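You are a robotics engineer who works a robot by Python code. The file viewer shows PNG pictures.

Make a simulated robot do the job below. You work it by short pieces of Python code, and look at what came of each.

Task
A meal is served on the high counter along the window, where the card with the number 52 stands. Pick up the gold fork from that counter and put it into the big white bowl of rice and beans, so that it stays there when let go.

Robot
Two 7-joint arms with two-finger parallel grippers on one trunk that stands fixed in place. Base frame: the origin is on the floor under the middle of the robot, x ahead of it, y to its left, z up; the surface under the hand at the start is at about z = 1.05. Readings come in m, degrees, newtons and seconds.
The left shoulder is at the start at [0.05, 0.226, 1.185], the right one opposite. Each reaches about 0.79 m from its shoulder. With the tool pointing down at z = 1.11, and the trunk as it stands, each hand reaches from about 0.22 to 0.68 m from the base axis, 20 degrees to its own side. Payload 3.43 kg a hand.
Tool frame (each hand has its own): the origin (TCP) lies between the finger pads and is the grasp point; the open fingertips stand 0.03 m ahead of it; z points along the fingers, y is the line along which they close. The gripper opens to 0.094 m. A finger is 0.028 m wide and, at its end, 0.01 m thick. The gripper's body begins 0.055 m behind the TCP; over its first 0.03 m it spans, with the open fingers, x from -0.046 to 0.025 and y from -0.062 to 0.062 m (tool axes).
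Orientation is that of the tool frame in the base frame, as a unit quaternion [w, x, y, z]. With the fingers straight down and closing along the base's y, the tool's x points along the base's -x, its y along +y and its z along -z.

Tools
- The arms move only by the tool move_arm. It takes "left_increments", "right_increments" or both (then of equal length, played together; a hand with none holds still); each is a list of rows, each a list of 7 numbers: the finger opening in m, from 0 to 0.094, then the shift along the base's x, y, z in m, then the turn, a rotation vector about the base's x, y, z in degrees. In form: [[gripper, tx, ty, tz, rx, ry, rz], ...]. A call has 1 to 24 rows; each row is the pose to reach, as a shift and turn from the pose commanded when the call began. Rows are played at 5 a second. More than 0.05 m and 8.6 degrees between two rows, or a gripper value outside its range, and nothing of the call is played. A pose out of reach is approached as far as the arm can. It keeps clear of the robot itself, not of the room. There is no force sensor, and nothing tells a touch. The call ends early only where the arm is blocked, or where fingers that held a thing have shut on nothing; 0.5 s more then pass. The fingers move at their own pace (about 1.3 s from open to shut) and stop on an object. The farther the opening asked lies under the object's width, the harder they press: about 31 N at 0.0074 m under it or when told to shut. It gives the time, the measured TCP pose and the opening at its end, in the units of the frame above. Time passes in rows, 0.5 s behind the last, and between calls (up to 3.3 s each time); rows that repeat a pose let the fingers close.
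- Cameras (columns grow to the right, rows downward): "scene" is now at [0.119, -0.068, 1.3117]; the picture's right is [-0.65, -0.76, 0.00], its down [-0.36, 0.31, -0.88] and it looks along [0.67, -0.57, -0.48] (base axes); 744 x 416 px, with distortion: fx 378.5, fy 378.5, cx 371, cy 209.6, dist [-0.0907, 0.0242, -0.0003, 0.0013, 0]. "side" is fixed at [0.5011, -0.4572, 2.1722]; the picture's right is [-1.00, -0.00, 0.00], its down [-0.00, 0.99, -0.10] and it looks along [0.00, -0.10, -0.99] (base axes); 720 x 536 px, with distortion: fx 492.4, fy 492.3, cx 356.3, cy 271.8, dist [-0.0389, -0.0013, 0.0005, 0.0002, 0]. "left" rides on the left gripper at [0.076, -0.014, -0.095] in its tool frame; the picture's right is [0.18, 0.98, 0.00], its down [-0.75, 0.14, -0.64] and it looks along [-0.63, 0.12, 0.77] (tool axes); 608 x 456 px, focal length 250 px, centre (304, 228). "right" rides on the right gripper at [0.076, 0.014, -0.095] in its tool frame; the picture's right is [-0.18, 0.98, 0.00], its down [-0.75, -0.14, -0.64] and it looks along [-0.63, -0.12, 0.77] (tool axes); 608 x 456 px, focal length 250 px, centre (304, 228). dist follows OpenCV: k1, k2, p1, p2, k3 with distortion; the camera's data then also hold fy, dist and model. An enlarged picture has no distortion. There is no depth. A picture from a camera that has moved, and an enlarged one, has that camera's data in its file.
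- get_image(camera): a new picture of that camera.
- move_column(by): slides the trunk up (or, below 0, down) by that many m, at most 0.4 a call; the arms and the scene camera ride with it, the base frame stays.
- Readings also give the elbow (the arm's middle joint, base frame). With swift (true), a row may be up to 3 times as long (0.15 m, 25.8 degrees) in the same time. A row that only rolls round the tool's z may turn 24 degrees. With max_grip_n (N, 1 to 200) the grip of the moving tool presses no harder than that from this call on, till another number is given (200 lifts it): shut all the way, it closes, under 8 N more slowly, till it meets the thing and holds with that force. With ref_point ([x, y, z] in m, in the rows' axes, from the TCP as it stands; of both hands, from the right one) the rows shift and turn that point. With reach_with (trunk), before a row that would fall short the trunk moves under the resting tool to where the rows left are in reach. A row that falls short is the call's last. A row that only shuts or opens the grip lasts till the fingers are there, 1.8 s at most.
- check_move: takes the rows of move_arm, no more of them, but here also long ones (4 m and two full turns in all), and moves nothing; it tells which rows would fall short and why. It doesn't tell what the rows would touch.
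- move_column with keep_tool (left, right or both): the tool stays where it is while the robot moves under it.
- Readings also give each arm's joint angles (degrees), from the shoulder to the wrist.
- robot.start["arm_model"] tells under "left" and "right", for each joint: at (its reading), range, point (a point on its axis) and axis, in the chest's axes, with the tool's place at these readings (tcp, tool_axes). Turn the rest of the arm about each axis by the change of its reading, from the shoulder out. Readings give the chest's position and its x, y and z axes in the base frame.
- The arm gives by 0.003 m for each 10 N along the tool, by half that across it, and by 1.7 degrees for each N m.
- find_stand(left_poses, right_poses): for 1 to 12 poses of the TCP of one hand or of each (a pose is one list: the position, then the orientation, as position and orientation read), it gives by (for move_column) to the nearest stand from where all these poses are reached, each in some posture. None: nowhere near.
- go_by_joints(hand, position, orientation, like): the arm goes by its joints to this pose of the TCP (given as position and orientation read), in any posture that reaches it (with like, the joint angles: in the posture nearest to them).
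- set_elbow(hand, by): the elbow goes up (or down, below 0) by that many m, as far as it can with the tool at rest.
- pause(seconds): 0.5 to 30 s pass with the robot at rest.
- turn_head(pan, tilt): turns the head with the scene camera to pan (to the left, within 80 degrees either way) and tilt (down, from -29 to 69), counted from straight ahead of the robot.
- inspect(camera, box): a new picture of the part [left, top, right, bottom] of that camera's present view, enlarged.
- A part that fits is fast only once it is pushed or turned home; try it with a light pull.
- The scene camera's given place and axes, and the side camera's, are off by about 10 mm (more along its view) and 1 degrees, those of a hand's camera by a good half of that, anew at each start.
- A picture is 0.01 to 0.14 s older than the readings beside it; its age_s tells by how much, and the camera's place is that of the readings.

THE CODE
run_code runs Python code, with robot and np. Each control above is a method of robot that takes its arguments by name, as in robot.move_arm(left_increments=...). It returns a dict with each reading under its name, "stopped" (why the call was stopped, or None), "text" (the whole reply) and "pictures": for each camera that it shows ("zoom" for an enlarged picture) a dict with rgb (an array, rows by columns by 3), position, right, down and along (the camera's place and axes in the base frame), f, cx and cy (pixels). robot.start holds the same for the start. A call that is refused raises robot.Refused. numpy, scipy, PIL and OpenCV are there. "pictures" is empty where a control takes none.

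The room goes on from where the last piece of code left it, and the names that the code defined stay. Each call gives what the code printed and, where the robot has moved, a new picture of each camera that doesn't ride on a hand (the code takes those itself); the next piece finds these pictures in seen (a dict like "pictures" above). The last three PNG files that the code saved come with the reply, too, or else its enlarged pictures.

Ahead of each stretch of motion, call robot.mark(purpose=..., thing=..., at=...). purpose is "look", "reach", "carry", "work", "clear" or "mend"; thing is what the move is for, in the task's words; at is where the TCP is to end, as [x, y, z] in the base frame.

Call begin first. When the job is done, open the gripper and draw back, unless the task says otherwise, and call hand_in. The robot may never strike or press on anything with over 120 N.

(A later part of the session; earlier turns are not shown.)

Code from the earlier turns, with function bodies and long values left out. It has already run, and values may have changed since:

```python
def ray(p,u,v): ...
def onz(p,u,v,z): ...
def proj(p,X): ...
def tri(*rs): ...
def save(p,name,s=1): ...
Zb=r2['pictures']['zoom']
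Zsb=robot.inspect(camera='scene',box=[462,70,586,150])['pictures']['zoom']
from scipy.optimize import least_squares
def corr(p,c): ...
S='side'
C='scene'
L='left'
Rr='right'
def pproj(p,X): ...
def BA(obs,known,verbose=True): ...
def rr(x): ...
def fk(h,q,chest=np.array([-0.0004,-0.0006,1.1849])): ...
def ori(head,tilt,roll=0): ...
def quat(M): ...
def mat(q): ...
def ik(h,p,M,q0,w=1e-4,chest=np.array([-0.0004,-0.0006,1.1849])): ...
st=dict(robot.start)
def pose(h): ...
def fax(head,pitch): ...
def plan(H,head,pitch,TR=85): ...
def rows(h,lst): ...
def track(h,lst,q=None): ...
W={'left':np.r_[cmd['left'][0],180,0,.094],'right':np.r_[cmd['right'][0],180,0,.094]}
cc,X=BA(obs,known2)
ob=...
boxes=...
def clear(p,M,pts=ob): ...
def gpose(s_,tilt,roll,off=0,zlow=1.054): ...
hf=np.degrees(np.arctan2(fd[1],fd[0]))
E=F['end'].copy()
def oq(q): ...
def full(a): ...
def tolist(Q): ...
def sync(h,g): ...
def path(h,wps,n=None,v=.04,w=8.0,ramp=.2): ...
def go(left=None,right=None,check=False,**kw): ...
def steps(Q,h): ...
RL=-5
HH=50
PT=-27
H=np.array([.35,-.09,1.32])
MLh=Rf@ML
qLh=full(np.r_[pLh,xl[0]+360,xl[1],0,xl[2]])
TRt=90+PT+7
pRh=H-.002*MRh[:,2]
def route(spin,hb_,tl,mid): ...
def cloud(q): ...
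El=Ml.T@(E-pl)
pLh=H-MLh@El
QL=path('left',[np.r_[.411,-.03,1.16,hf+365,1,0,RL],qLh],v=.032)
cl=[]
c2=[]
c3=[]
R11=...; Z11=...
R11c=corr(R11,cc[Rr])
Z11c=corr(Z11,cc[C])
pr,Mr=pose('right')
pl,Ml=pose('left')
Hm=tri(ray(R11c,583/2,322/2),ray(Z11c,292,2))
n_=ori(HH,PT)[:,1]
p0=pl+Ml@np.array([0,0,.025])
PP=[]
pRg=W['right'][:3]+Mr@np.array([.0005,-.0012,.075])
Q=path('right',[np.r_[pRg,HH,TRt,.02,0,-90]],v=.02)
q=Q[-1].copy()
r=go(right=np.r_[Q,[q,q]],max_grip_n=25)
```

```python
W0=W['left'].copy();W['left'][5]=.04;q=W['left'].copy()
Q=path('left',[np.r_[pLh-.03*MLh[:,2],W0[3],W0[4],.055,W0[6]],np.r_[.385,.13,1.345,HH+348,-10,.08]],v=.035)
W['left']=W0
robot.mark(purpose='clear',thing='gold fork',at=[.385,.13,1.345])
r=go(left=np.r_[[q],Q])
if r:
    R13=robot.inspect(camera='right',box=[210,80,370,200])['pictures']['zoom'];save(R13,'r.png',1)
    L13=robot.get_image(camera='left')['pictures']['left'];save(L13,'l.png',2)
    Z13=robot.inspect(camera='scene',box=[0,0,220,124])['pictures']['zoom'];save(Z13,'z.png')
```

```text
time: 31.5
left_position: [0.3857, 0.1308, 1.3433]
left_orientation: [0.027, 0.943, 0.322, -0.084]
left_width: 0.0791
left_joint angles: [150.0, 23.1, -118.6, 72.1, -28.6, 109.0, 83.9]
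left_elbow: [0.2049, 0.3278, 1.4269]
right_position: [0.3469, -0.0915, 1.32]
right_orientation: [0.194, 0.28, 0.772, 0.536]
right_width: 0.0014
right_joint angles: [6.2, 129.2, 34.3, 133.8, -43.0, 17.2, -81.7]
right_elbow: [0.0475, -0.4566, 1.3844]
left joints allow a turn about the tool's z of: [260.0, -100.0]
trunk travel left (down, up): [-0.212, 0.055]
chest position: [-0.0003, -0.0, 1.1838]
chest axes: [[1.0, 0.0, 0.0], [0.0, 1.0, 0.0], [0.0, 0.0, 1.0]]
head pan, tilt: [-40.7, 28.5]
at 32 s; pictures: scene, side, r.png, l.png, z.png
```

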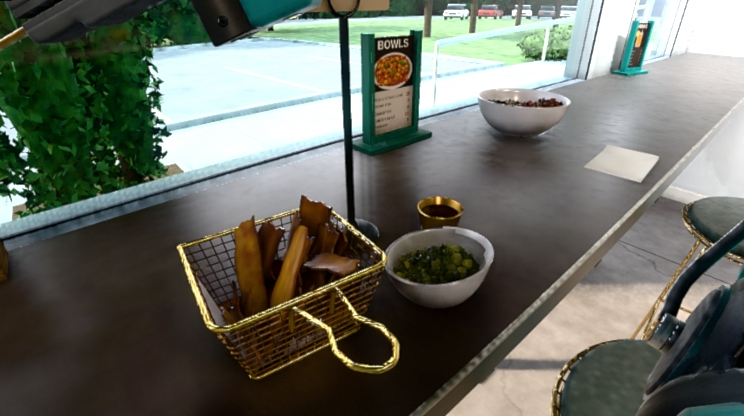

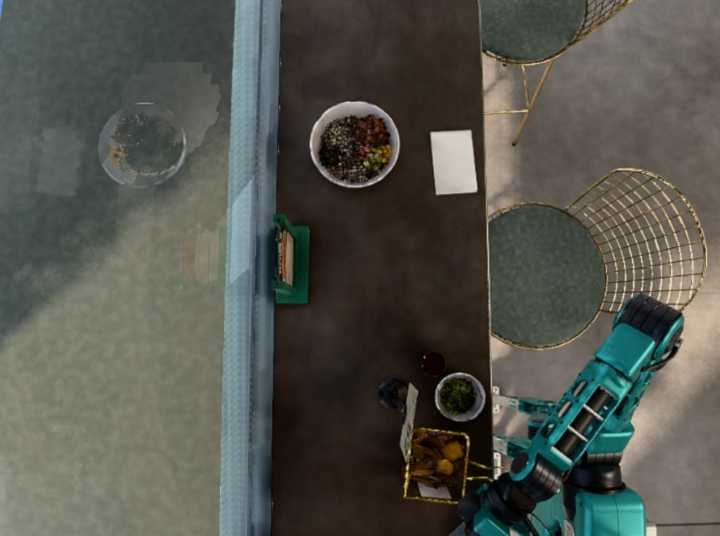

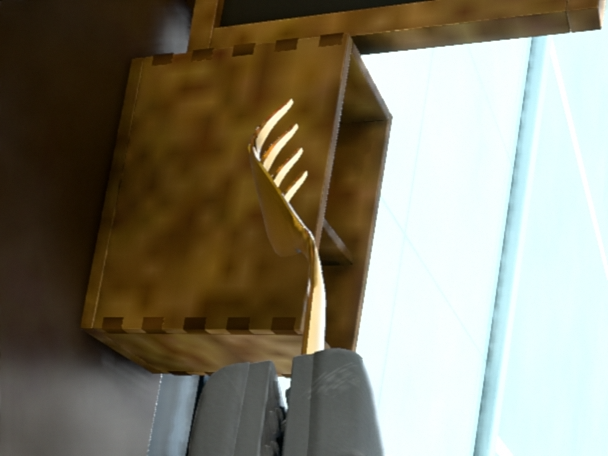

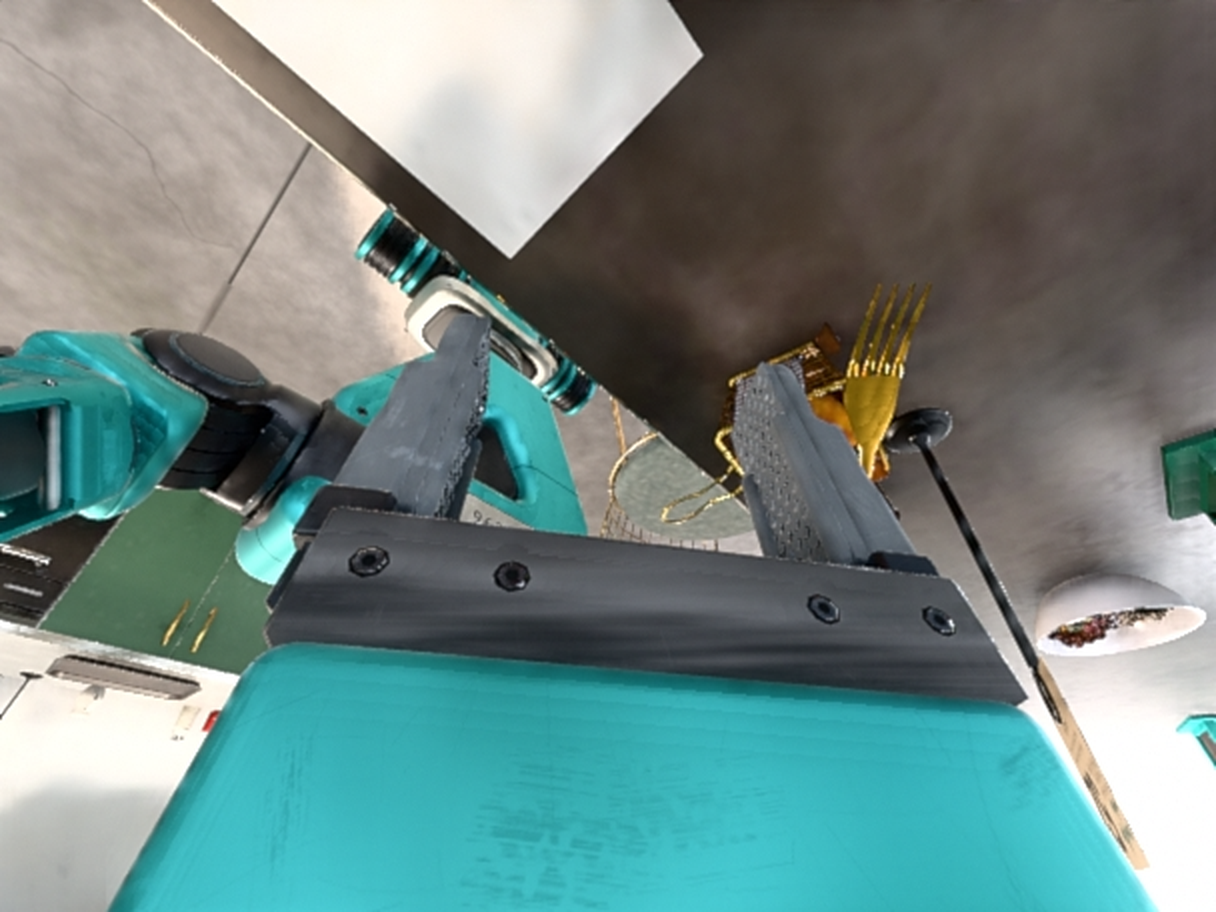

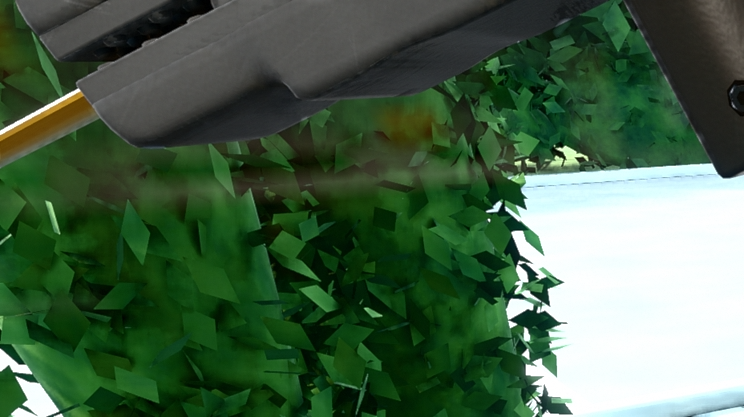

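```python
L13c=corr(L13,cc[L]);R13c=corr(R13,cc[Rr]);pr,Mr=pose('right')
print('card top',tri(ray(L13c,1146/2,868/2),(X['cardL'],np.array([0,0,1.]))),'bottom',tri(ray(L13c,1043/2,660/2),(X['cardL'],np.array([0,0,1.]))))
for n,a,b in [('tL',(880,284),(292,100)),('tR',(930,284),(307,172)),('rL',(846,377),(250,148))]:
    P,e=tri(ray(L13c,a[0]/2,a[1]/2),ray(R13c,b[0]+13,b[1]));print(n,Mr.T@(P-pr),e)
Zbc=corr(Zb,cc[S]);Zsbc=corr(Zsb,cc[C]);s=least_squares(rr,[.51,-.85,1.125,.1]);print('bowl',s.x);B=s.x[:2];ZR=s.x[2]
print('bowl now',onz(corr(seen['side'],cc[S]),355,144,ZR))
HB=-76;d=np.array([np.cos(np.radians(HB)),np.sin(np.radians(HB))])
wps=[[.355,-.125,1.44,38,80,0,0,-90],[.375,-.30,1.52,-3,87,0,0,-90],[.41,-.54,1.46,-48,85,0,0,-90],np.r_[B-.145*d,1.24,HB,84,0,0,-90]]
Q=path('right',wps,n=24,v=.045,ramp=.15);print(steps(Q,'right'))
card=np.array([[x,y,z] for x,y in np.linspace([.434,-.253],[.417,-.358],12) for z in np.linspace(1.303,1.42,14)]+[[.426,-.306,z] for z in np.linspace(1.05,1.3,25)])
q=np.array(st['right_joint angles'],float)
for a in Q:
    M=oq(a);fp=a[:3]+np.linspace([0,0,0],[0,-.02,.19],15)@M.T
    q,e=ik('right',a[:3],M,q,w=3e-4);pts=fk('right',q)[2];arm=np.linspace(pts[3],pts[5],15)
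    print(a[:5].round(2),'hand %.3f fork %.3f arm %.3f left %.3f'%(clear(a[:3],M,card),np.linalg.norm(fp[:,None]-card[None],axis=2).min(),np.linalg.norm(arm[:,None]-card[None],axis=2).min(),clear(W['left'][:3],oq(W['left']),fp)),q.round(0))
go(right=np.r_[Q[1::2],[np.r_[B-.134*d,1.13,HB,88,0,0,-90],np.r_[B-.2*d,1.135,HB,88,0.02,0,-90]]],check=True)
```

```text
card top (array([ 0.4327, -0.2532,  1.4198]), [0.0015588829655348057, 0.0015588829655347124]) bottom (array([ 0.4334, -0.2532,  1.3099]), [0.0008981409583282647, 0.0008981409583282545])
tL [ 0.0088 -0.0059  0.1935] [0.001733677354373154, 0.0017336773543731392]
tR [-0.0108 -0.0057  0.1931] [0.0017937418149809312, 0.0017937418149810598]
rL [ 0.0104 -0.0147  0.1505] [0.001786073528761565, 0.0017860735287614986]
bowl [ 0.5149 -0.8549  1.1244  0.0983]
bowl now [ 0.5142 -0.8543  1.1244]
(np.float64(0.048260336322185765), np.float64(7.861374413374322))
[ 0.35 -0.09  1.33 49.58 70.56] hand 0.121 fork 0.182 arm 0.203 left 0.104 [  7. 129.  34. 133. -43.  17. -81.]
[ 0.35 -0.09  1.35 48.26 72.19] hand 0.120 fork 0.179 arm 0.206 left 0.096 [  8. 130.  35. 131. -42.  18. -80.]
[ 0.35 -0.1   1.38 45.76 74.86] hand 0.118 fork 0.173 arm 0.212 left 0.099 [ 11. 131.  35. 128. -41.  19. -78.]
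[ 0.35 -0.11  1.42 41.38 78.32] hand 0.116 fork 0.160 arm 0.223 left 0.117 [ 15. 133.  34. 123. -41.  21. -75.]
[ 0.36 -0.14  1.45 34.6  81.16] hand 0.117 fork 0.144 arm 0.239 left 0.150 [ 21. 137.  29. 120. -42.  22. -71.]
[ 0.36 -0.17  1.48 27.05 83.19] hand 0.094 fork 0.122 arm 0.252 left 0.196 [ 26. 141.  24. 117. -44.  22. -67.]
[ 0.36 -0.2   1.49 19.36 84.77] hand 0.070 fork 0.099 arm 0.261 left 0.245 [ 29. 145.  19. 115. -47.  24. -63.]
[ 0.37 -0.23  1.51 11.59 85.96] hand 0.061 fork 0.084 arm 0.266 left 0.295 [ 30. 145.  18. 113. -58.  28. -54.]
[ 0.37 -0.27  1.52  3.77 86.75] hand 0.064 fork 0.086 arm 0.267 left 0.342 [ 31. 145.  16. 111. -67.  32. -46.]
[ 0.38 -0.31  1.52 -4.07 87.  ] hand 0.063 fork 0.091 arm 0.262 left 0.383 [ 31. 145.  15. 110. -75.  36. -41.]
[  0.38  -0.34   1.52 -11.79  86.86] hand 0.058 fork 0.090 arm 0.252 left 0.420 [ 30. 145.  12. 109. -83.  40. -36.]
[  0.38  -0.38   1.51 -19.35  86.56] hand 0.054 fork 0.092 arm 0.238 left 0.457 [ 29. 145.   9. 108. -90.  43. -32.]
[  0.39  -0.42   1.5  -26.75  86.18] hand 0.067 fork 0.107 arm 0.219 left 0.495 [ 28. 145.   6. 107. -96.  46. -27.]
[  0.4   -0.46   1.49 -33.99  85.75] hand 0.050 fork 0.126 arm 0.198 left 0.533 [  25.  145.    3.  106. -102.   48.  -23.]
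[  0.4   -0.5    1.48 -41.04  85.34] hand 0.030 fork 0.154 arm 0.175 left 0.571 [  22.  145.   -1.  104. -108.   50.  -18.]
[  0.41  -0.54   1.46 -47.88  85.  ] hand 0.029 fork 0.186 arm 0.151 left 0.609 [  18.  144.   -4.  101. -113.   52.  -13.]
[  0.42  -0.58   1.44 -54.18  84.76] hand 0.050 fork 0.219 arm 0.131 left 0.646 [  13.  143.   -6.   98. -119.   55.   -7.]
[  0.43  -0.61   1.41 -59.64  84.55] hand 0.068 fork 0.251 arm 0.120 left 0.679 [   7.  141.   -8.   95. -124.   57.   -1.]
[  0.44  -0.64   1.37 -64.37  84.38] hand 0.055 fork 0.281 arm 0.123 left 0.711 [   0.  139.   -9.   92. -129.   59.    5.]
[  0.45  -0.66   1.33 -68.51  84.23] hand 0.062 fork 0.308 arm 0.134 left 0.741 [  -8.  136.   -8.   89. -133.   61.   11.]
[  0.46  -0.69   1.29 -71.99  84.12] hand 0.085 fork 0.332 arm 0.148 left 0.771 [ -16.  134.   -7.   84. -135.   62.   16.]
[  0.47  -0.7    1.26 -74.29  84.05] hand 0.106 fork 0.351 arm 0.156 left 0.792 [ -23.  133.   -6.   80. -136.   62.   19.]
[  0.48  -0.71   1.25 -75.59  84.01] hand 0.119 fork 0.363 arm 0.161 left 0.805 [ -28.  133.   -4.   77. -136.   62.   21.]
[  0.48  -0.71   1.24 -76.    84.  ] hand 0.123 fork 0.367 arm 0.162 left 0.809 [ -29.  133.   -4.   76. -136.   62.   21.]
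CHECK [14] every row is in reach
at 32 s; pictures: scene, side
```

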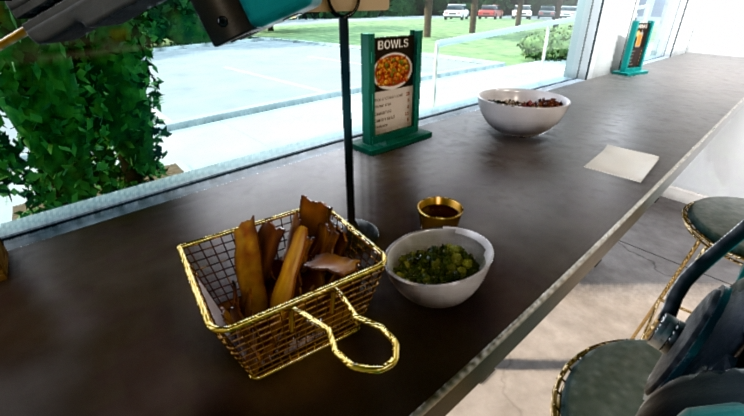

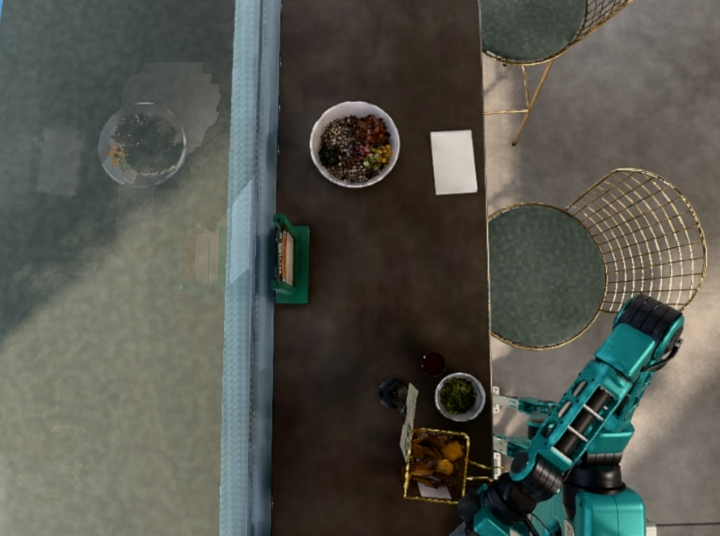

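```python
boxes[-1]=((.02,-.035,-.17),(.10,.035,-.075))
HB=-71;d=np.array([np.cos(np.radians(HB)),np.sin(np.radians(HB))])
wps=[[.352,-.125,1.44,38,80,0,0,-90],[.365,-.30,1.525,-3,87,0,0,-90],[.375,-.56,1.475,-44,84,0,0,-90],np.r_[B-.14*d+[-.012,0],1.27,HB+3,82,0,0,-90]]
Q=path('right',wps,n=24,v=.042,ramp=.14);print(steps(Q,'right'))
q=np.array(st['right_joint angles'],float)
for a in Q:
    M=oq(a);fp=a[:3]+np.linspace([0,0,0],[0,-.02,.19],15)@M.T
    q,e=ik('right',a[:3],M,q,w=3e-4);pts=fk('right',q)[2];arm=np.linspace(pts[3],pts[5],15)
    print(a[:5].round(2),'hand %.3f fork %.3f arm %.3f'%(clear(a[:3],M,card),np.linalg.norm(fp[:,None]-card[None],axis=2).min(),np.linalg.norm(arm[:,None]-card[None],axis=2).min()),q.round(0))
print(np.linalg.norm(np.diff(np.array(rows('right',tolist(Q)))[:,4:],axis=0),axis=1).max())
go(right=np.r_[Q[1::2],[np.r_[B-.134*d,1.127,HB,90,0,0,-90],np.r_[B-.2*d,1.135,HB,90,0.02,0,-90]]],check=True)
```

```text
(np.float64(0.046153691018334796), np.float64(7.814189473791792))
[ 0.35 -0.09  1.33 49.57 70.57] hand 0.121 fork 0.182 arm 0.203 [  7. 129.  34. 133. -43.  17. -81.]
[ 0.35 -0.09  1.35 48.21 72.26] hand 0.120 fork 0.180 arm 0.207 [  9. 130.  35. 131. -42.  18. -80.]
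[ 0.35 -0.1   1.38 45.62 75.01] hand 0.119 fork 0.173 arm 0.214 [ 12. 131.  35. 128. -41.  19. -78.]
[ 0.35 -0.11  1.42 41.19 78.44] hand 0.118 fork 0.161 arm 0.226 [ 16. 133.  34. 123. -41.  21. -75.]
[ 0.35 -0.14  1.45 34.52 81.18] hand 0.121 fork 0.146 arm 0.243 [ 22. 137.  29. 120. -42.  22. -71.]
[ 0.36 -0.16  1.48 27.02 83.17] hand 0.098 fork 0.125 arm 0.257 [ 27. 141.  24. 117. -43.  23. -67.]
[ 0.36 -0.2   1.5  19.37 84.73] hand 0.076 fork 0.102 arm 0.268 [ 30. 145.  20. 115. -46.  25. -63.]
[ 0.36 -0.23  1.51 11.64 85.92] hand 0.068 fork 0.087 arm 0.274 [ 31. 145.  19. 113. -57.  29. -54.]
[ 0.36 -0.27  1.52  3.92 86.72] hand 0.072 fork 0.089 arm 0.277 [ 32. 145.  17. 111. -65.  33. -48.]
[ 0.37 -0.3   1.52 -3.68 87.  ] hand 0.072 fork 0.095 arm 0.274 [ 32. 145.  15. 109. -73.  37. -43.]
[  0.37  -0.34   1.52 -10.9   86.82] hand 0.067 fork 0.093 arm 0.267 [ 33. 145.  12. 109. -79.  40. -40.]
[  0.37  -0.38   1.52 -17.72  86.42] hand 0.064 fork 0.099 arm 0.257 [ 33. 145.   8. 108. -84.  42. -38.]
[  0.37  -0.43   1.51 -24.24  85.89] hand 0.083 fork 0.120 arm 0.245 [ 33. 145.   3. 106. -89.  44. -36.]
[  0.37  -0.47   1.5  -30.55  85.29] hand 0.081 fork 0.146 arm 0.232 [ 32. 145.  -1. 105. -94.  45. -33.]
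[  0.37  -0.51   1.49 -36.72  84.67] hand 0.067 fork 0.175 arm 0.220 [ 30. 145.  -5. 103. -99.  45. -30.]
[  0.37  -0.55   1.48 -42.83  84.1 ] hand 0.076 fork 0.207 arm 0.208 [  27.  144.   -9.  100. -104.   46.  -26.]
[  0.38  -0.59   1.46 -48.66  83.63] hand 0.081 fork 0.239 arm 0.195 [  24.  143.  -12.   98. -111.   47.  -21.]
[  0.39  -0.62   1.43 -53.57  83.23] hand 0.080 fork 0.267 arm 0.181 [  19.  140.  -14.   96. -118.   49.  -14.]
[  0.41  -0.65   1.39 -57.7   82.9 ] hand 0.093 fork 0.293 arm 0.175 [  14.  137.  -15.   94. -125.   50.   -7.]
[  0.42  -0.68   1.36 -61.27  82.6 ] hand 0.108 fork 0.317 arm 0.176 [   8.  133.  -15.   92. -131.   52.   -1.]
[  0.44  -0.7    1.32 -64.34  82.33] hand 0.107 fork 0.339 arm 0.180 [   0.  130.  -13.   88. -136.   54.    5.]
[  0.45  -0.71   1.29 -66.45  82.14] hand 0.114 fork 0.355 arm 0.186 [  -7.  128.  -11.   85. -138.   55.    9.]
[  0.45  -0.72   1.28 -67.63  82.03] hand 0.121 fork 0.365 arm 0.190 [ -11.  127.   -9.   82. -139.   55.   11.]
[  0.46  -0.72   1.27 -68.    82.  ] hand 0.124 fork 0.368 arm 0.191 [ -13.  127.   -9.   81. -140.   55.   12.]
7.8240136642729805
CHECK [14] every row is in reach
at 32 s; pictures: scene, side
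```

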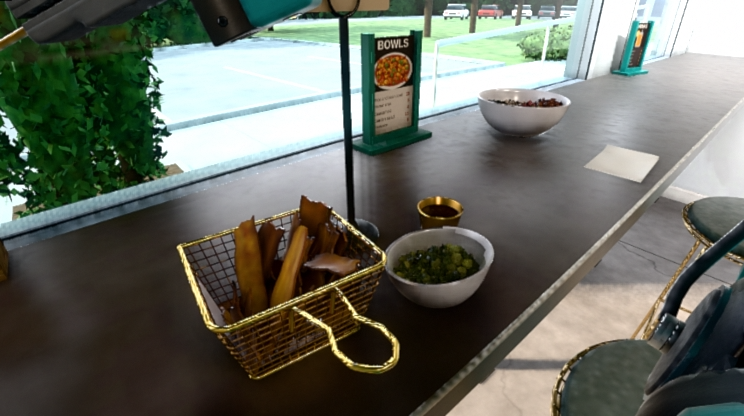

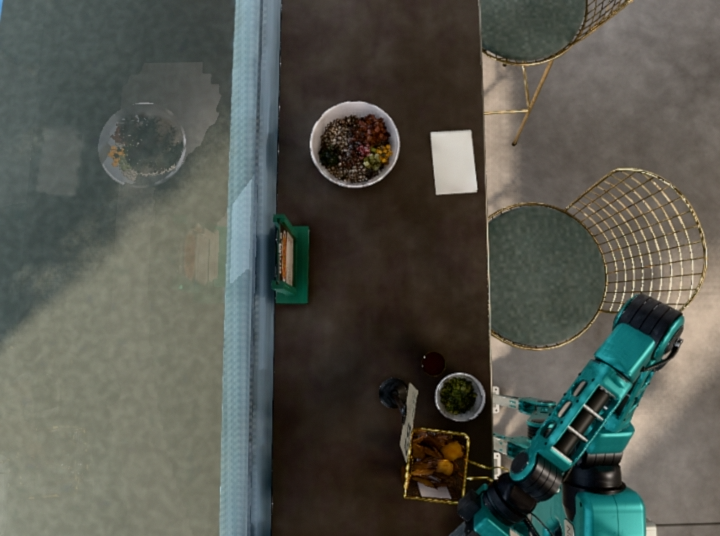

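```python
robot.mark(purpose='carry',thing='gold fork',at=[float(a) for a in np.r_[B-.134*d,1.135]])
r=go(right=Q)
if r:
    R14=robot.get_image(camera='right')['pictures']['right'];save(R14,'r.png',2)
    S14=robot.inspect(camera='side',box=[275,85,455,235])['pictures']['zoom'];save(S14,'s.png')
    C14=robot.inspect(camera='scene',box=[400,0,640,150])['pictures']['zoom'];save(C14,'z.png')
```

```text
time: 36.8
left_position: [0.3852, 0.1293, 1.3438]
left_orientation: [0.027, 0.942, 0.323, -0.084]
left_width: 0.0791
left_joint angles: [150.0, 23.1, -118.5, 72.1, -28.5, 109.1, 84.1]
left_elbow: [0.1974, 0.3303, 1.4284]
right_position: [0.4581, -0.7203, 1.2696]
right_orientation: [0.644, 0.74, 0.143, 0.128]
right_width: 0.0014
right_joint angles: [-11.7, 119.7, -1.0, 81.6, -144.4, 59.4, 5.1]
right_elbow: [0.0981, -0.489, 1.328]
right joints allow a turn about the tool's z of: [190.0, -200.0]
trunk travel left (down, up): [-0.212, 0.055]
chest position: [-0.0004, -0.0, 1.1834]
chest axes: [[1.0, 0.0, 0.0001], [0.0, 1.0, 0.0], [-0.0001, 0.0, 1.0]]
head pan, tilt: [-40.7, 28.5]
at 37 s; pictures: scene, side, r.png, s.png, z.png
```

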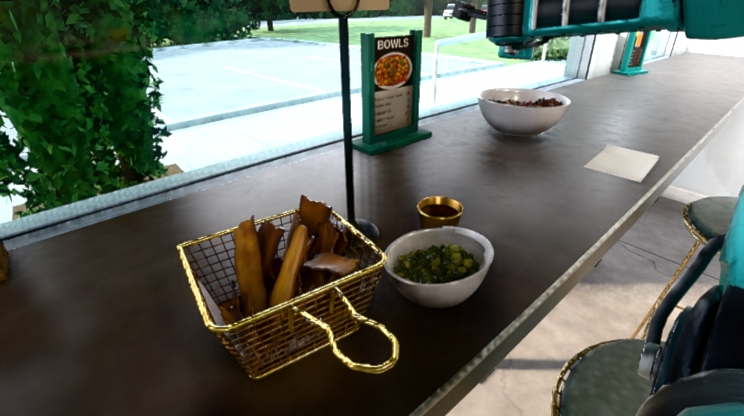

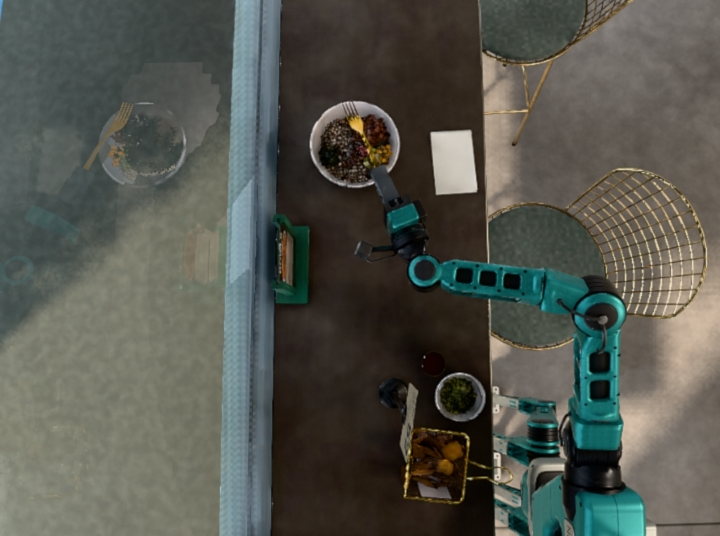

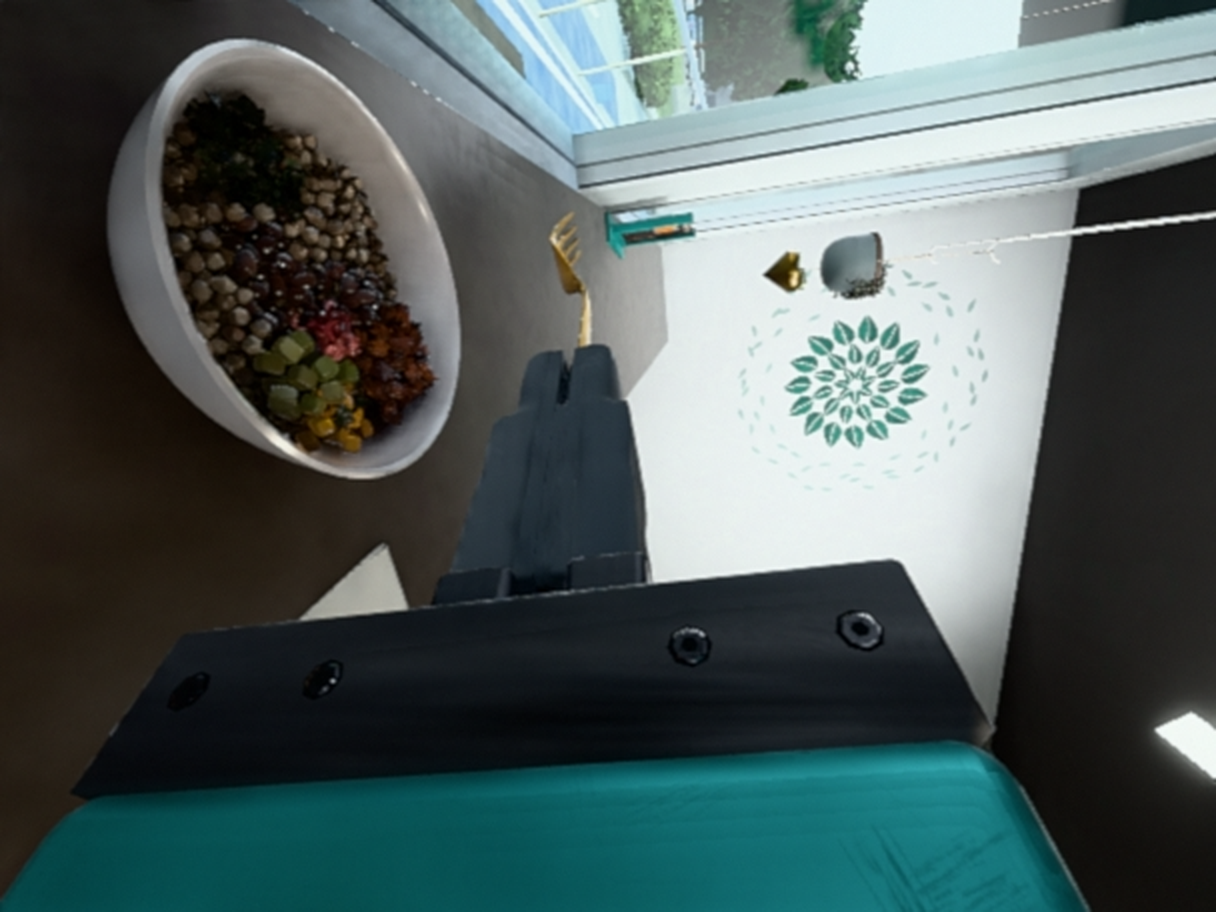

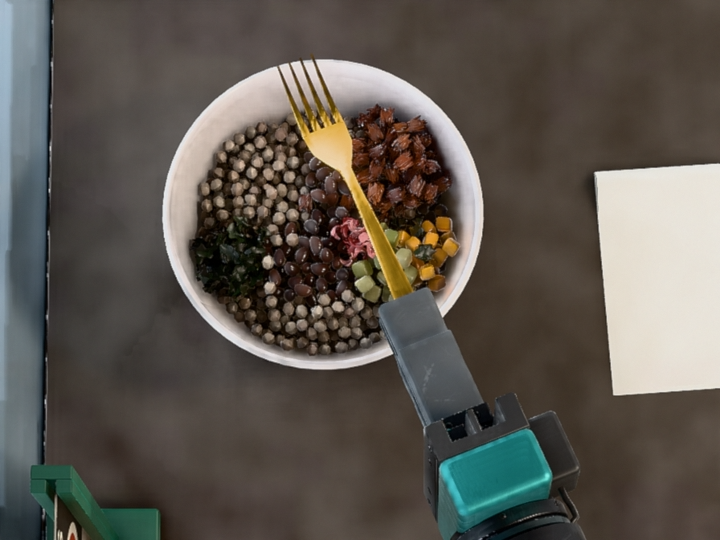

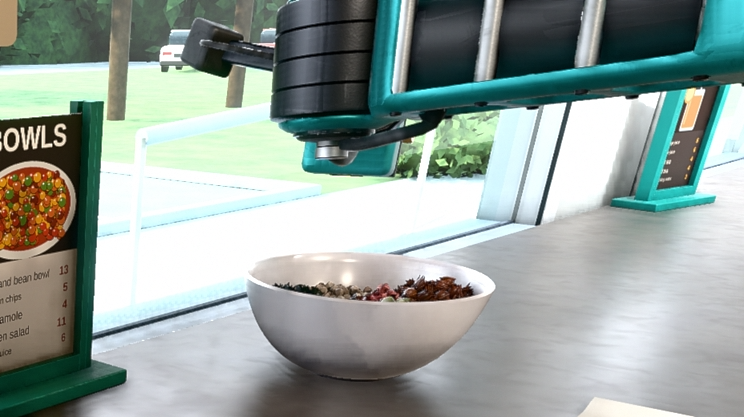

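```python
pr,Mr=pose('right');R14c,S14c,C14c=corr(R14,cc[Rr]),corr(S14,cc[S]),corr(C14,cc[C])
tipP=pr+Mr@np.array([0,.006,.03]);print('fingertip',tipP,onz(S14c,404,297,tipP[2]))
tp=pr+Mr@np.array([-.001,-.006,.193]);print('tines',tp,onz(S14c,296,61,tp[2]),pproj(R14c,tp)*2)
wc=pr-.19*Mr[:,2];print('wrist',wc,tri(ray(C14c,335,164),(wc,np.array([0,0,1.]))))
rim_side=[(163,220),(483,220),(325,59),(323,369),(212,104),(436,104),(208,325),(454,303)]
rim_r=[(240,39),(460,340),(365,478),(145,165),(170,85),(350,95),(430,205),(440,430),(250,418),(175,300)]
def rr2(x):
    o=[]
    for u,v in rim_side: o.append(np.linalg.norm(onz(S14c,u,v,x[2])[:2]-x[:2])-x[3])
    for u,v in rim_r: o.append(np.linalg.norm(onz(R14c,(u+6)/2,v/2,x[2])[:2]-x[:2])-x[3])
    return o
s=least_squares(rr2,[.51,-.85,1.125,.1]);print('bowl',s.x,s.fun)
for n,a,b in [('pink',(353,238),(335,332)),('green',(362,269),(295,347)),('green2',(372,293),(269,363)),('rice',(268,262),(262,212)),('rice2',(270,288),(235,212)),('rice3',(347,296),(259,327))]:
    print(n,tri(ray(S14c,*a),ray(R14c,(b[0]+6)/2,b[1]/2)))
```

```text
fingertip [ 0.4696 -0.7486  1.2714] [ 0.4698 -0.7529  1.2714]
tines [ 0.5291 -0.8969  1.2372] [ 0.5282 -0.8994  1.2372] [584.256  229.7112]
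wrist [ 0.3871 -0.546   1.2956] (array([ 0.3854, -0.5469,  1.2475]), [0.0018514385395085916, 0.0018514385395085034])
bowl [ 0.5135 -0.8514  1.1322  0.0987] [ 0.0004 -0.002   0.0003 -0.0014  0.0003 -0.001   0.0008 -0.002  -0.0011  0.0021  0.0005  0.0022 -0.0001 -0.0042  0.0021  0.0002  0.0013  0.0016]
pink (array([ 0.4941, -0.8419,  1.1162]), [0.002217028328354686, 0.0022170283283546176])
green (array([ 0.4889, -0.8261,  1.1044]), [0.0016963282291237352, 0.0016963282291238104])
green2 (array([ 0.4831, -0.8117,  1.1009]), [0.0012442541554370018, 0.001244254155436854])
rice (array([ 0.5491, -0.8315,  1.1032]), [0.0004684028797878613, 0.0004684028797878035])
rice2 (array([ 0.5473, -0.8142,  1.105 ]), [0.0009163644497455075, 0.0009163644497452911])
rice3 (array([ 0.4991, -0.8088,  1.1044]), [0.0008794502330234478, 0.0008794502330234648])
at 37 s; pictures: none, as the robot has not moved
```

```python
B=np.array([.514,-.851]);HB=-78;d=np.array([np.cos(np.radians(HB)),np.sin(np.radians(HB))])
Q=path('right',[np.r_[B-.137*d,1.148,HB,85,0,0,-90]],v=.022,ramp=.3)
go(right=np.r_[Q,[np.r_[B-.133*d,1.13,HB,86,0,0,-90],np.r_[B-.19*d,1.135,HB,86,0.02,0,-90]]],check=True)
robot.mark(purpose='carry',thing='gold fork',at=[float(a) for a in np.r_[B-.134*d,1.135]])
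r=go(right=Q)
if r:
    R15=robot.inspect(camera='right',box=[150,20,430,260])['pictures']['zoom'];save(R15,'r.png',2)
    S15=robot.inspect(camera='side',box=[290,90,430,220])['pictures']['zoom'];save(S15,'s.png')
    C15=robot.inspect(camera='scene',box=[400,60,640,210])['pictures']['zoom'];save(C15,'z.png')
```

```text
CHECK [11] every row is in reach
time: 38.9
left_position: [0.3855, 0.1293, 1.3437]
left_orientation: [0.027, 0.942, 0.323, -0.084]
left_width: 0.0791
left_joint angles: [150.0, 23.1, -118.5, 72.1, -28.5, 109.1, 84.1]
left_elbow: [0.1974, 0.3303, 1.4284]
right_position: [0.4864, -0.7161, 1.1467]
right_orientation: [0.671, 0.734, 0.075, 0.073]
right_width: 0.0014
right_joint angles: [-45.4, 124.3, 9.8, 74.0, -147.2, 69.2, 28.4]
right_elbow: [0.1899, -0.4738, 1.2932]
right joints allow a turn about the tool's z of: [160.0, -220.0]
trunk travel left (down, up): [-0.212, 0.055]
chest position: [-0.0002, -0.0001, 1.1834]
chest axes: [[1.0, 0.0, -0.0001], [0.0, 1.0, 0.0001], [0.0001, -0.0001, 1.0]]
head pan, tilt: [-40.7, 28.5]
at 39 s; pictures: scene, side, r.png, s.png, z.png
```

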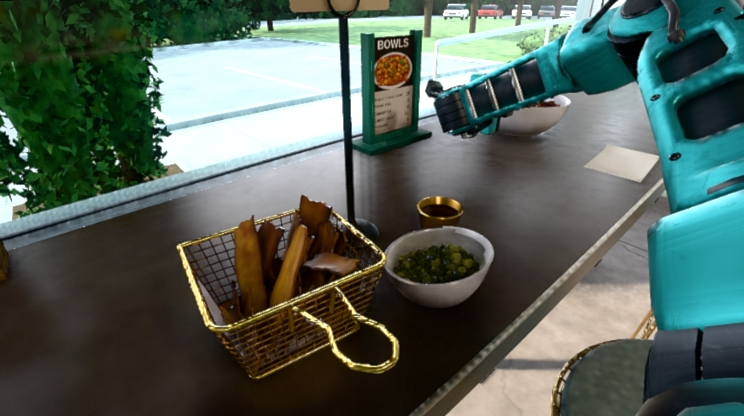

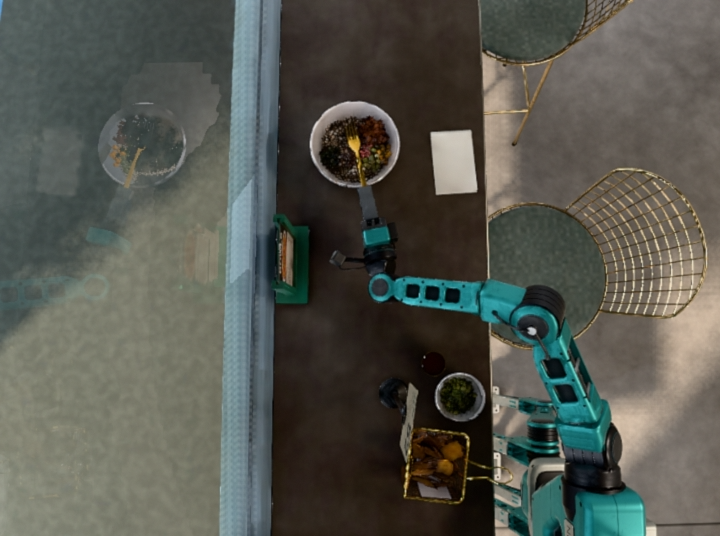

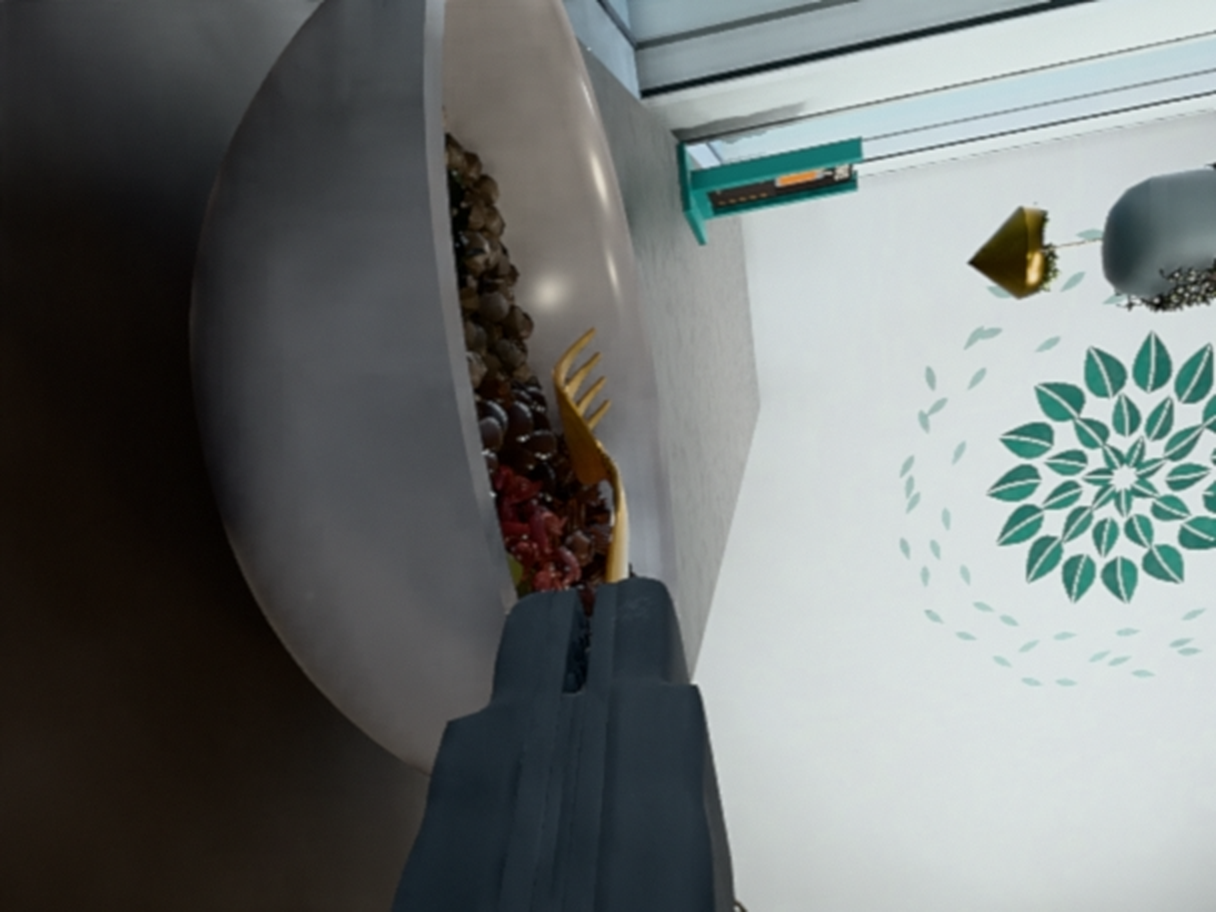

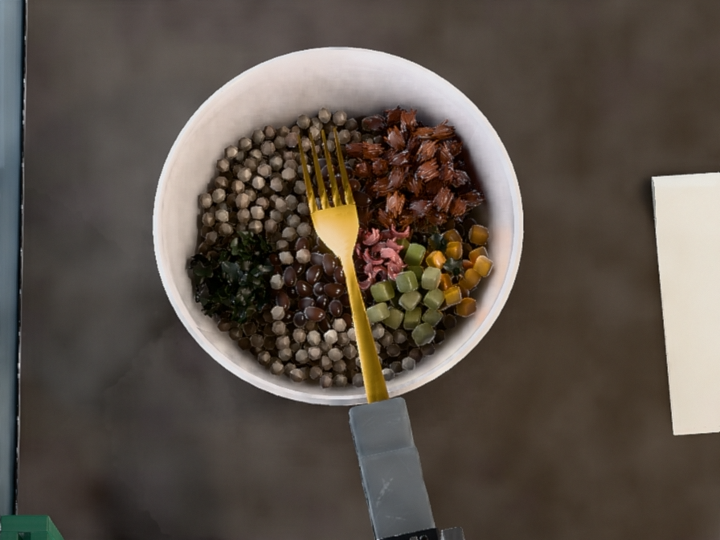

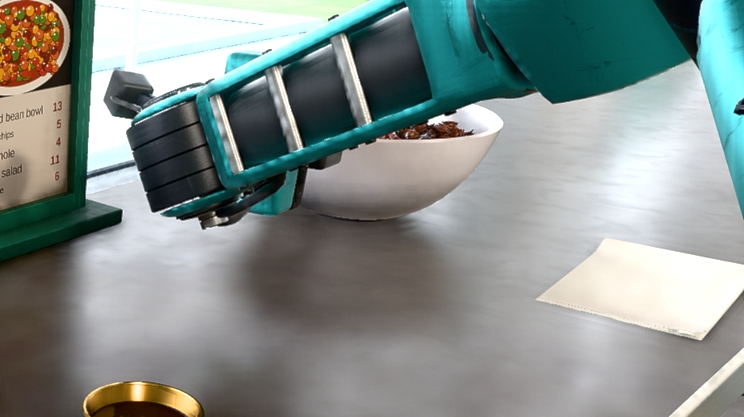

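```python
pF=np.r_[B-.135*d,1.1345]
Q=path('right',[np.r_[pF,HB,86.5,0,0,-90]],n=3)
robot.mark(purpose='carry',thing='gold fork',at=[float(a) for a in pF])
r=go(right=Q)
if r and not r['stopped']:
    R16=robot.inspect(camera='right',box=[150,20,430,260])['pictures']['zoom'];save(R16,'a.png',1)
    q=W['right'].copy();q[5]=.03
    robot.mark(purpose='clear',thing='gold fork',at=[float(a) for a in pF])
    r=go(right=[q])
    R17=robot.inspect(camera='right',box=[150,20,430,260])['pictures']['zoom'];save(R17,'b.png',2)
    S17=robot.inspect(camera='side',box=[290,90,430,220])['pictures']['zoom'];save(S17,'s.png')
```

```text
time: 40.3
left_position: [0.3853, 0.1293, 1.3438]
left_orientation: [0.027, 0.942, 0.323, -0.084]
left_width: 0.0791
left_joint angles: [150.0, 23.0, -118.5, 72.0, -28.5, 109.1, 84.0]
left_elbow: [0.2018, 0.328, 1.4256]
right_position: [0.4869, -0.718, 1.1351]
right_orientation: [0.681, 0.725, 0.077, 0.072]
right_width: 0.0014
right_joint angles: [-48.1, 125.4, 8.2, 73.5, -148.0, 69.1, 32.3]
right_elbow: [0.1973, -0.4712, 1.2883]
right joints allow a turn about the tool's z of: [150.0, -220.0]
trunk travel left (down, up): [-0.212, 0.055]
chest position: [-0.0003, -0.0, 1.1831]
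chest axes: [[1.0, 0.0, 0.0], [0.0, 1.0, 0.0], [0.0, 0.0, 1.0]]
head pan, tilt: [-40.7, 28.5]
time: 41.6
left_position: [0.3854, 0.1293, 1.3437]
left_orientation: [0.027, 0.942, 0.323, -0.084]
left_width: 0.0791
left_joint angles: [150.0, 23.0, -118.5, 72.0, -28.5, 109.1, 84.0]
left_elbow: [0.2018, 0.328, 1.4256]
right_position: [0.4872, -0.718, 1.1349]
right_orientation: [0.681, 0.725, 0.077, 0.071]
right_width: 0.0301
right_joint angles: [-48.1, 125.4, 8.3, 73.4, -148.0, 69.1, 32.3]
right_elbow: [0.1973, -0.4712, 1.2883]
right joints allow a turn about the tool's z of: [150.0, -220.0]
trunk travel left (down, up): [-0.212, 0.055]
chest position: [-0.0003, -0.0, 1.1831]
chest axes: [[1.0, 0.0, 0.0], [0.0, 1.0, 0.0], [0.0, 0.0, 1.0]]
head pan, tilt: [-40.7, 28.5]
at 42 s; pictures: scene, side, a.png, b.png, s.png
```

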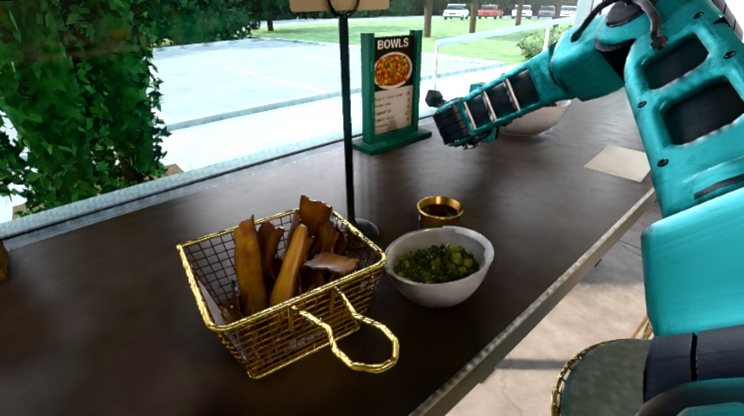

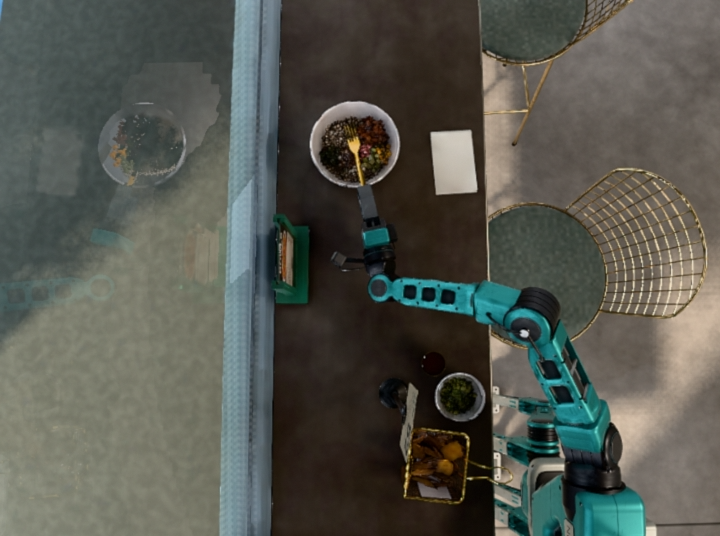

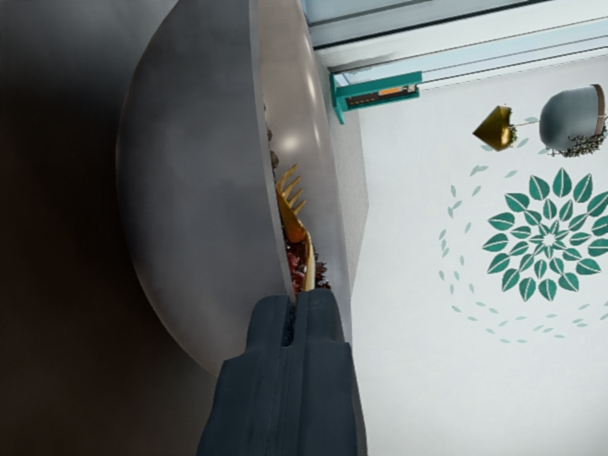

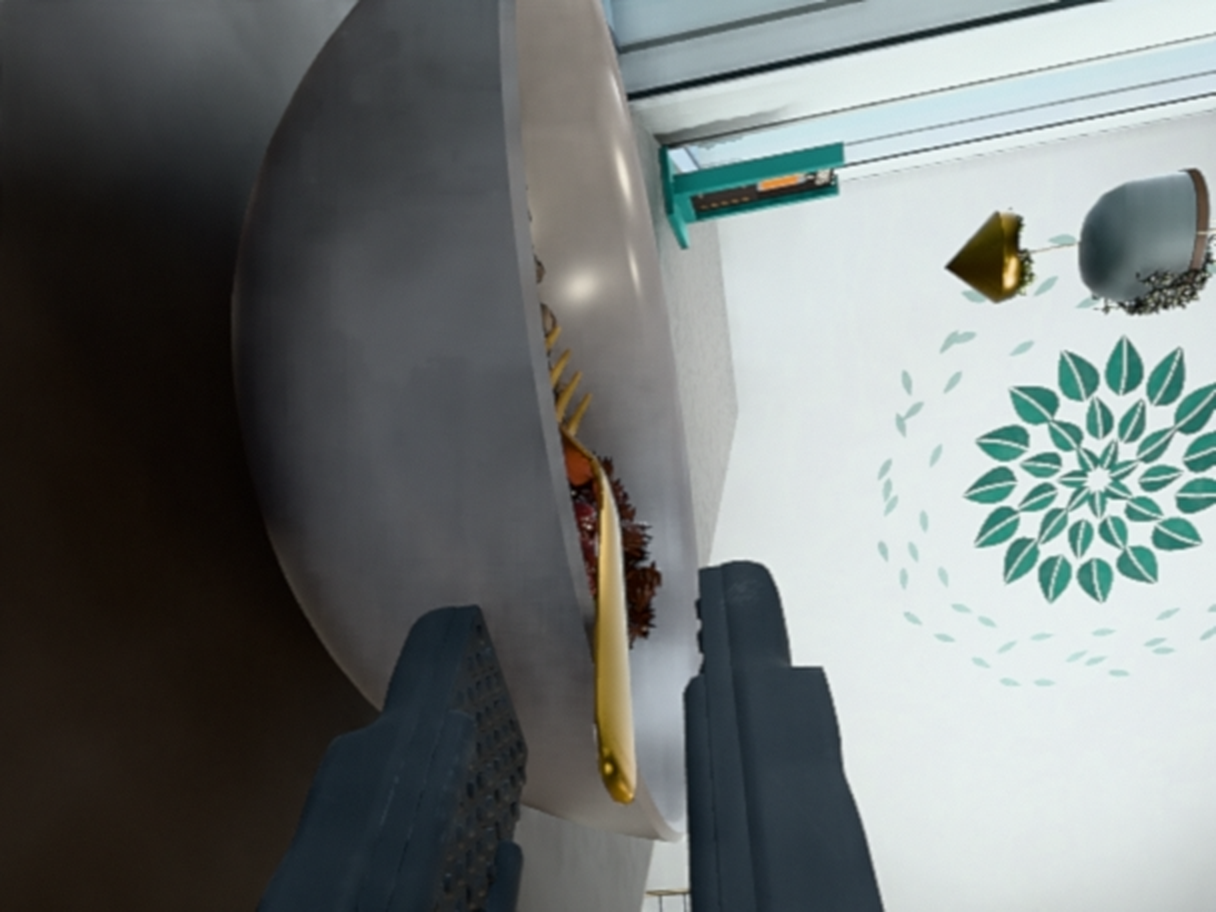

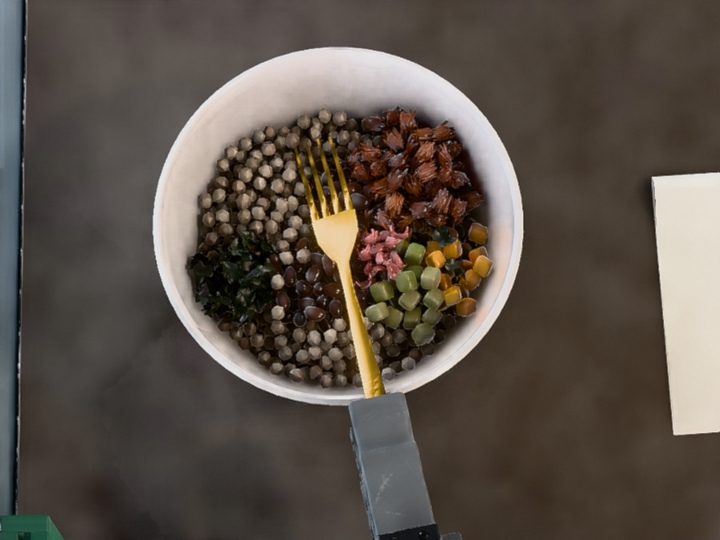

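```python
Q=path('right',[np.r_[B-.185*d,1.139,HB,86.5,.05,0,-90],[.425,-.645,1.225,-70,84,.08,0,-90]],v=.025,ramp=.25)
print(Q.round(3));assert min(clear(a[:3],oq(a),card) for a in Q)>.08
robot.mark(purpose='clear',thing='gold fork',at=[.425,-.645,1.225])
r=go(right=Q)
R18=robot.get_image(camera='right')['pictures']['right'];save(R18,'a.png',2)
S18=robot.inspect(camera='side',box=[290,90,430,220])['pictures']['zoom'];save(S18,'b.png')
S19=robot.inspect(camera='side',box=[320,360,500,520])['pictures']['zoom'];save(S19,'c.png')
```

```text
[[  0.485  -0.714   1.135 -78.     86.5     0.032   0.    -90.   ]
 [  0.483  -0.698   1.135 -78.     86.5     0.037   0.    -90.   ]
 [  0.478  -0.676   1.138 -78.     86.5     0.046   0.    -90.   ]
 [  0.467  -0.66    1.148 -77.389  86.309   0.059   0.    -90.   ]
 [  0.455  -0.652   1.167 -75.697  85.78    0.067   0.    -90.   ]
 [  0.445  -0.648   1.187 -73.761  85.175   0.072   0.    -90.   ]
 [  0.434  -0.646   1.207 -71.784  84.558   0.077   0.    -90.   ]
 [  0.427  -0.645   1.22  -70.443  84.139   0.079   0.    -90.   ]
 [  0.425  -0.645   1.225 -70.     84.      0.08    0.    -90.   ]]
Traceback (most recent call last):
  File "code42", line 3, in <module>
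    print(Q.round(3));assert min(clear(a[:3],oq(a),card) for a in Q)>.08
                             ^^^^^^^^^^^^^^^^^^^^^^^^^^^^^^^^^^^^^^^^^^^
AssertionError
at 42 s; pictures: none, as the robot has not moved
```

```python
Q=path('right',[np.r_[B-.183*d,1.139,HB,86.5,.05,0,-90],[.40,-.66,1.22,-66,84,.08,0,-90]],v=.025,ramp=.25)
cl=[round(float(clear(a[:3],oq(a),card)),3) for a in Q];print(Q[:,:3].round(3),cl);assert min(cl)>.08
robot.mark(purpose='clear',thing='gold fork',at=[.40,-.66,1.22])
r=go(right=Q)
R18=robot.get_image(camera='right')['pictures']['right'];save(R18,'a.png',2)
S18=robot.inspect(camera='side',box=[290,90,430,220])['pictures']['zoom'];save(S18,'b.png')
S19=robot.inspect(camera='side',box=[320,360,500,520])['pictures']['zoom'];save(S19,'c.png')
```

```text
[[ 0.486 -0.714  1.135]
 [ 0.484 -0.698  1.135]
 [ 0.478 -0.675  1.138]
 [ 0.461 -0.666  1.151]
 [ 0.445 -0.663  1.168]
 [ 0.429 -0.661  1.186]
 [ 0.414 -0.66   1.204]
 [ 0.403 -0.66   1.216]
 [ 0.4   -0.66   1.22 ]] [0.163, 0.15, 0.127, 0.113, 0.095, 0.083, 0.086, 0.094, 0.098]
time: 44.6
left_position: [0.3854, 0.1294, 1.3437]
left_orientation: [0.027, 0.942, 0.323, -0.084]
left_width: 0.0791
left_joint angles: [150.0, 23.0, -118.5, 72.0, -28.5, 109.1, 84.1]
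left_elbow: [0.2018, 0.328, 1.4256]
right_position: [0.401, -0.6604, 1.2208]
right_orientation: [0.654, 0.727, 0.155, 0.139]
right_width: 0.0811
right_joint angles: [6.5, 124.0, -24.3, 108.1, -153.3, 67.9, 22.8]
right_elbow: [0.0484, -0.4815, 1.3471]
right joints allow a turn about the tool's z of: [170.0, -220.0]
trunk travel left (down, up): [-0.212, 0.055]
chest position: [-0.0003, -0.0, 1.1831]
chest axes: [[1.0, 0.0, 0.0], [0.0, 1.0, 0.0], [0.0, 0.0, 1.0]]
head pan, tilt: [-40.7, 28.5]
at 45 s; pictures: scene, side, a.png, b.png, c.png
```

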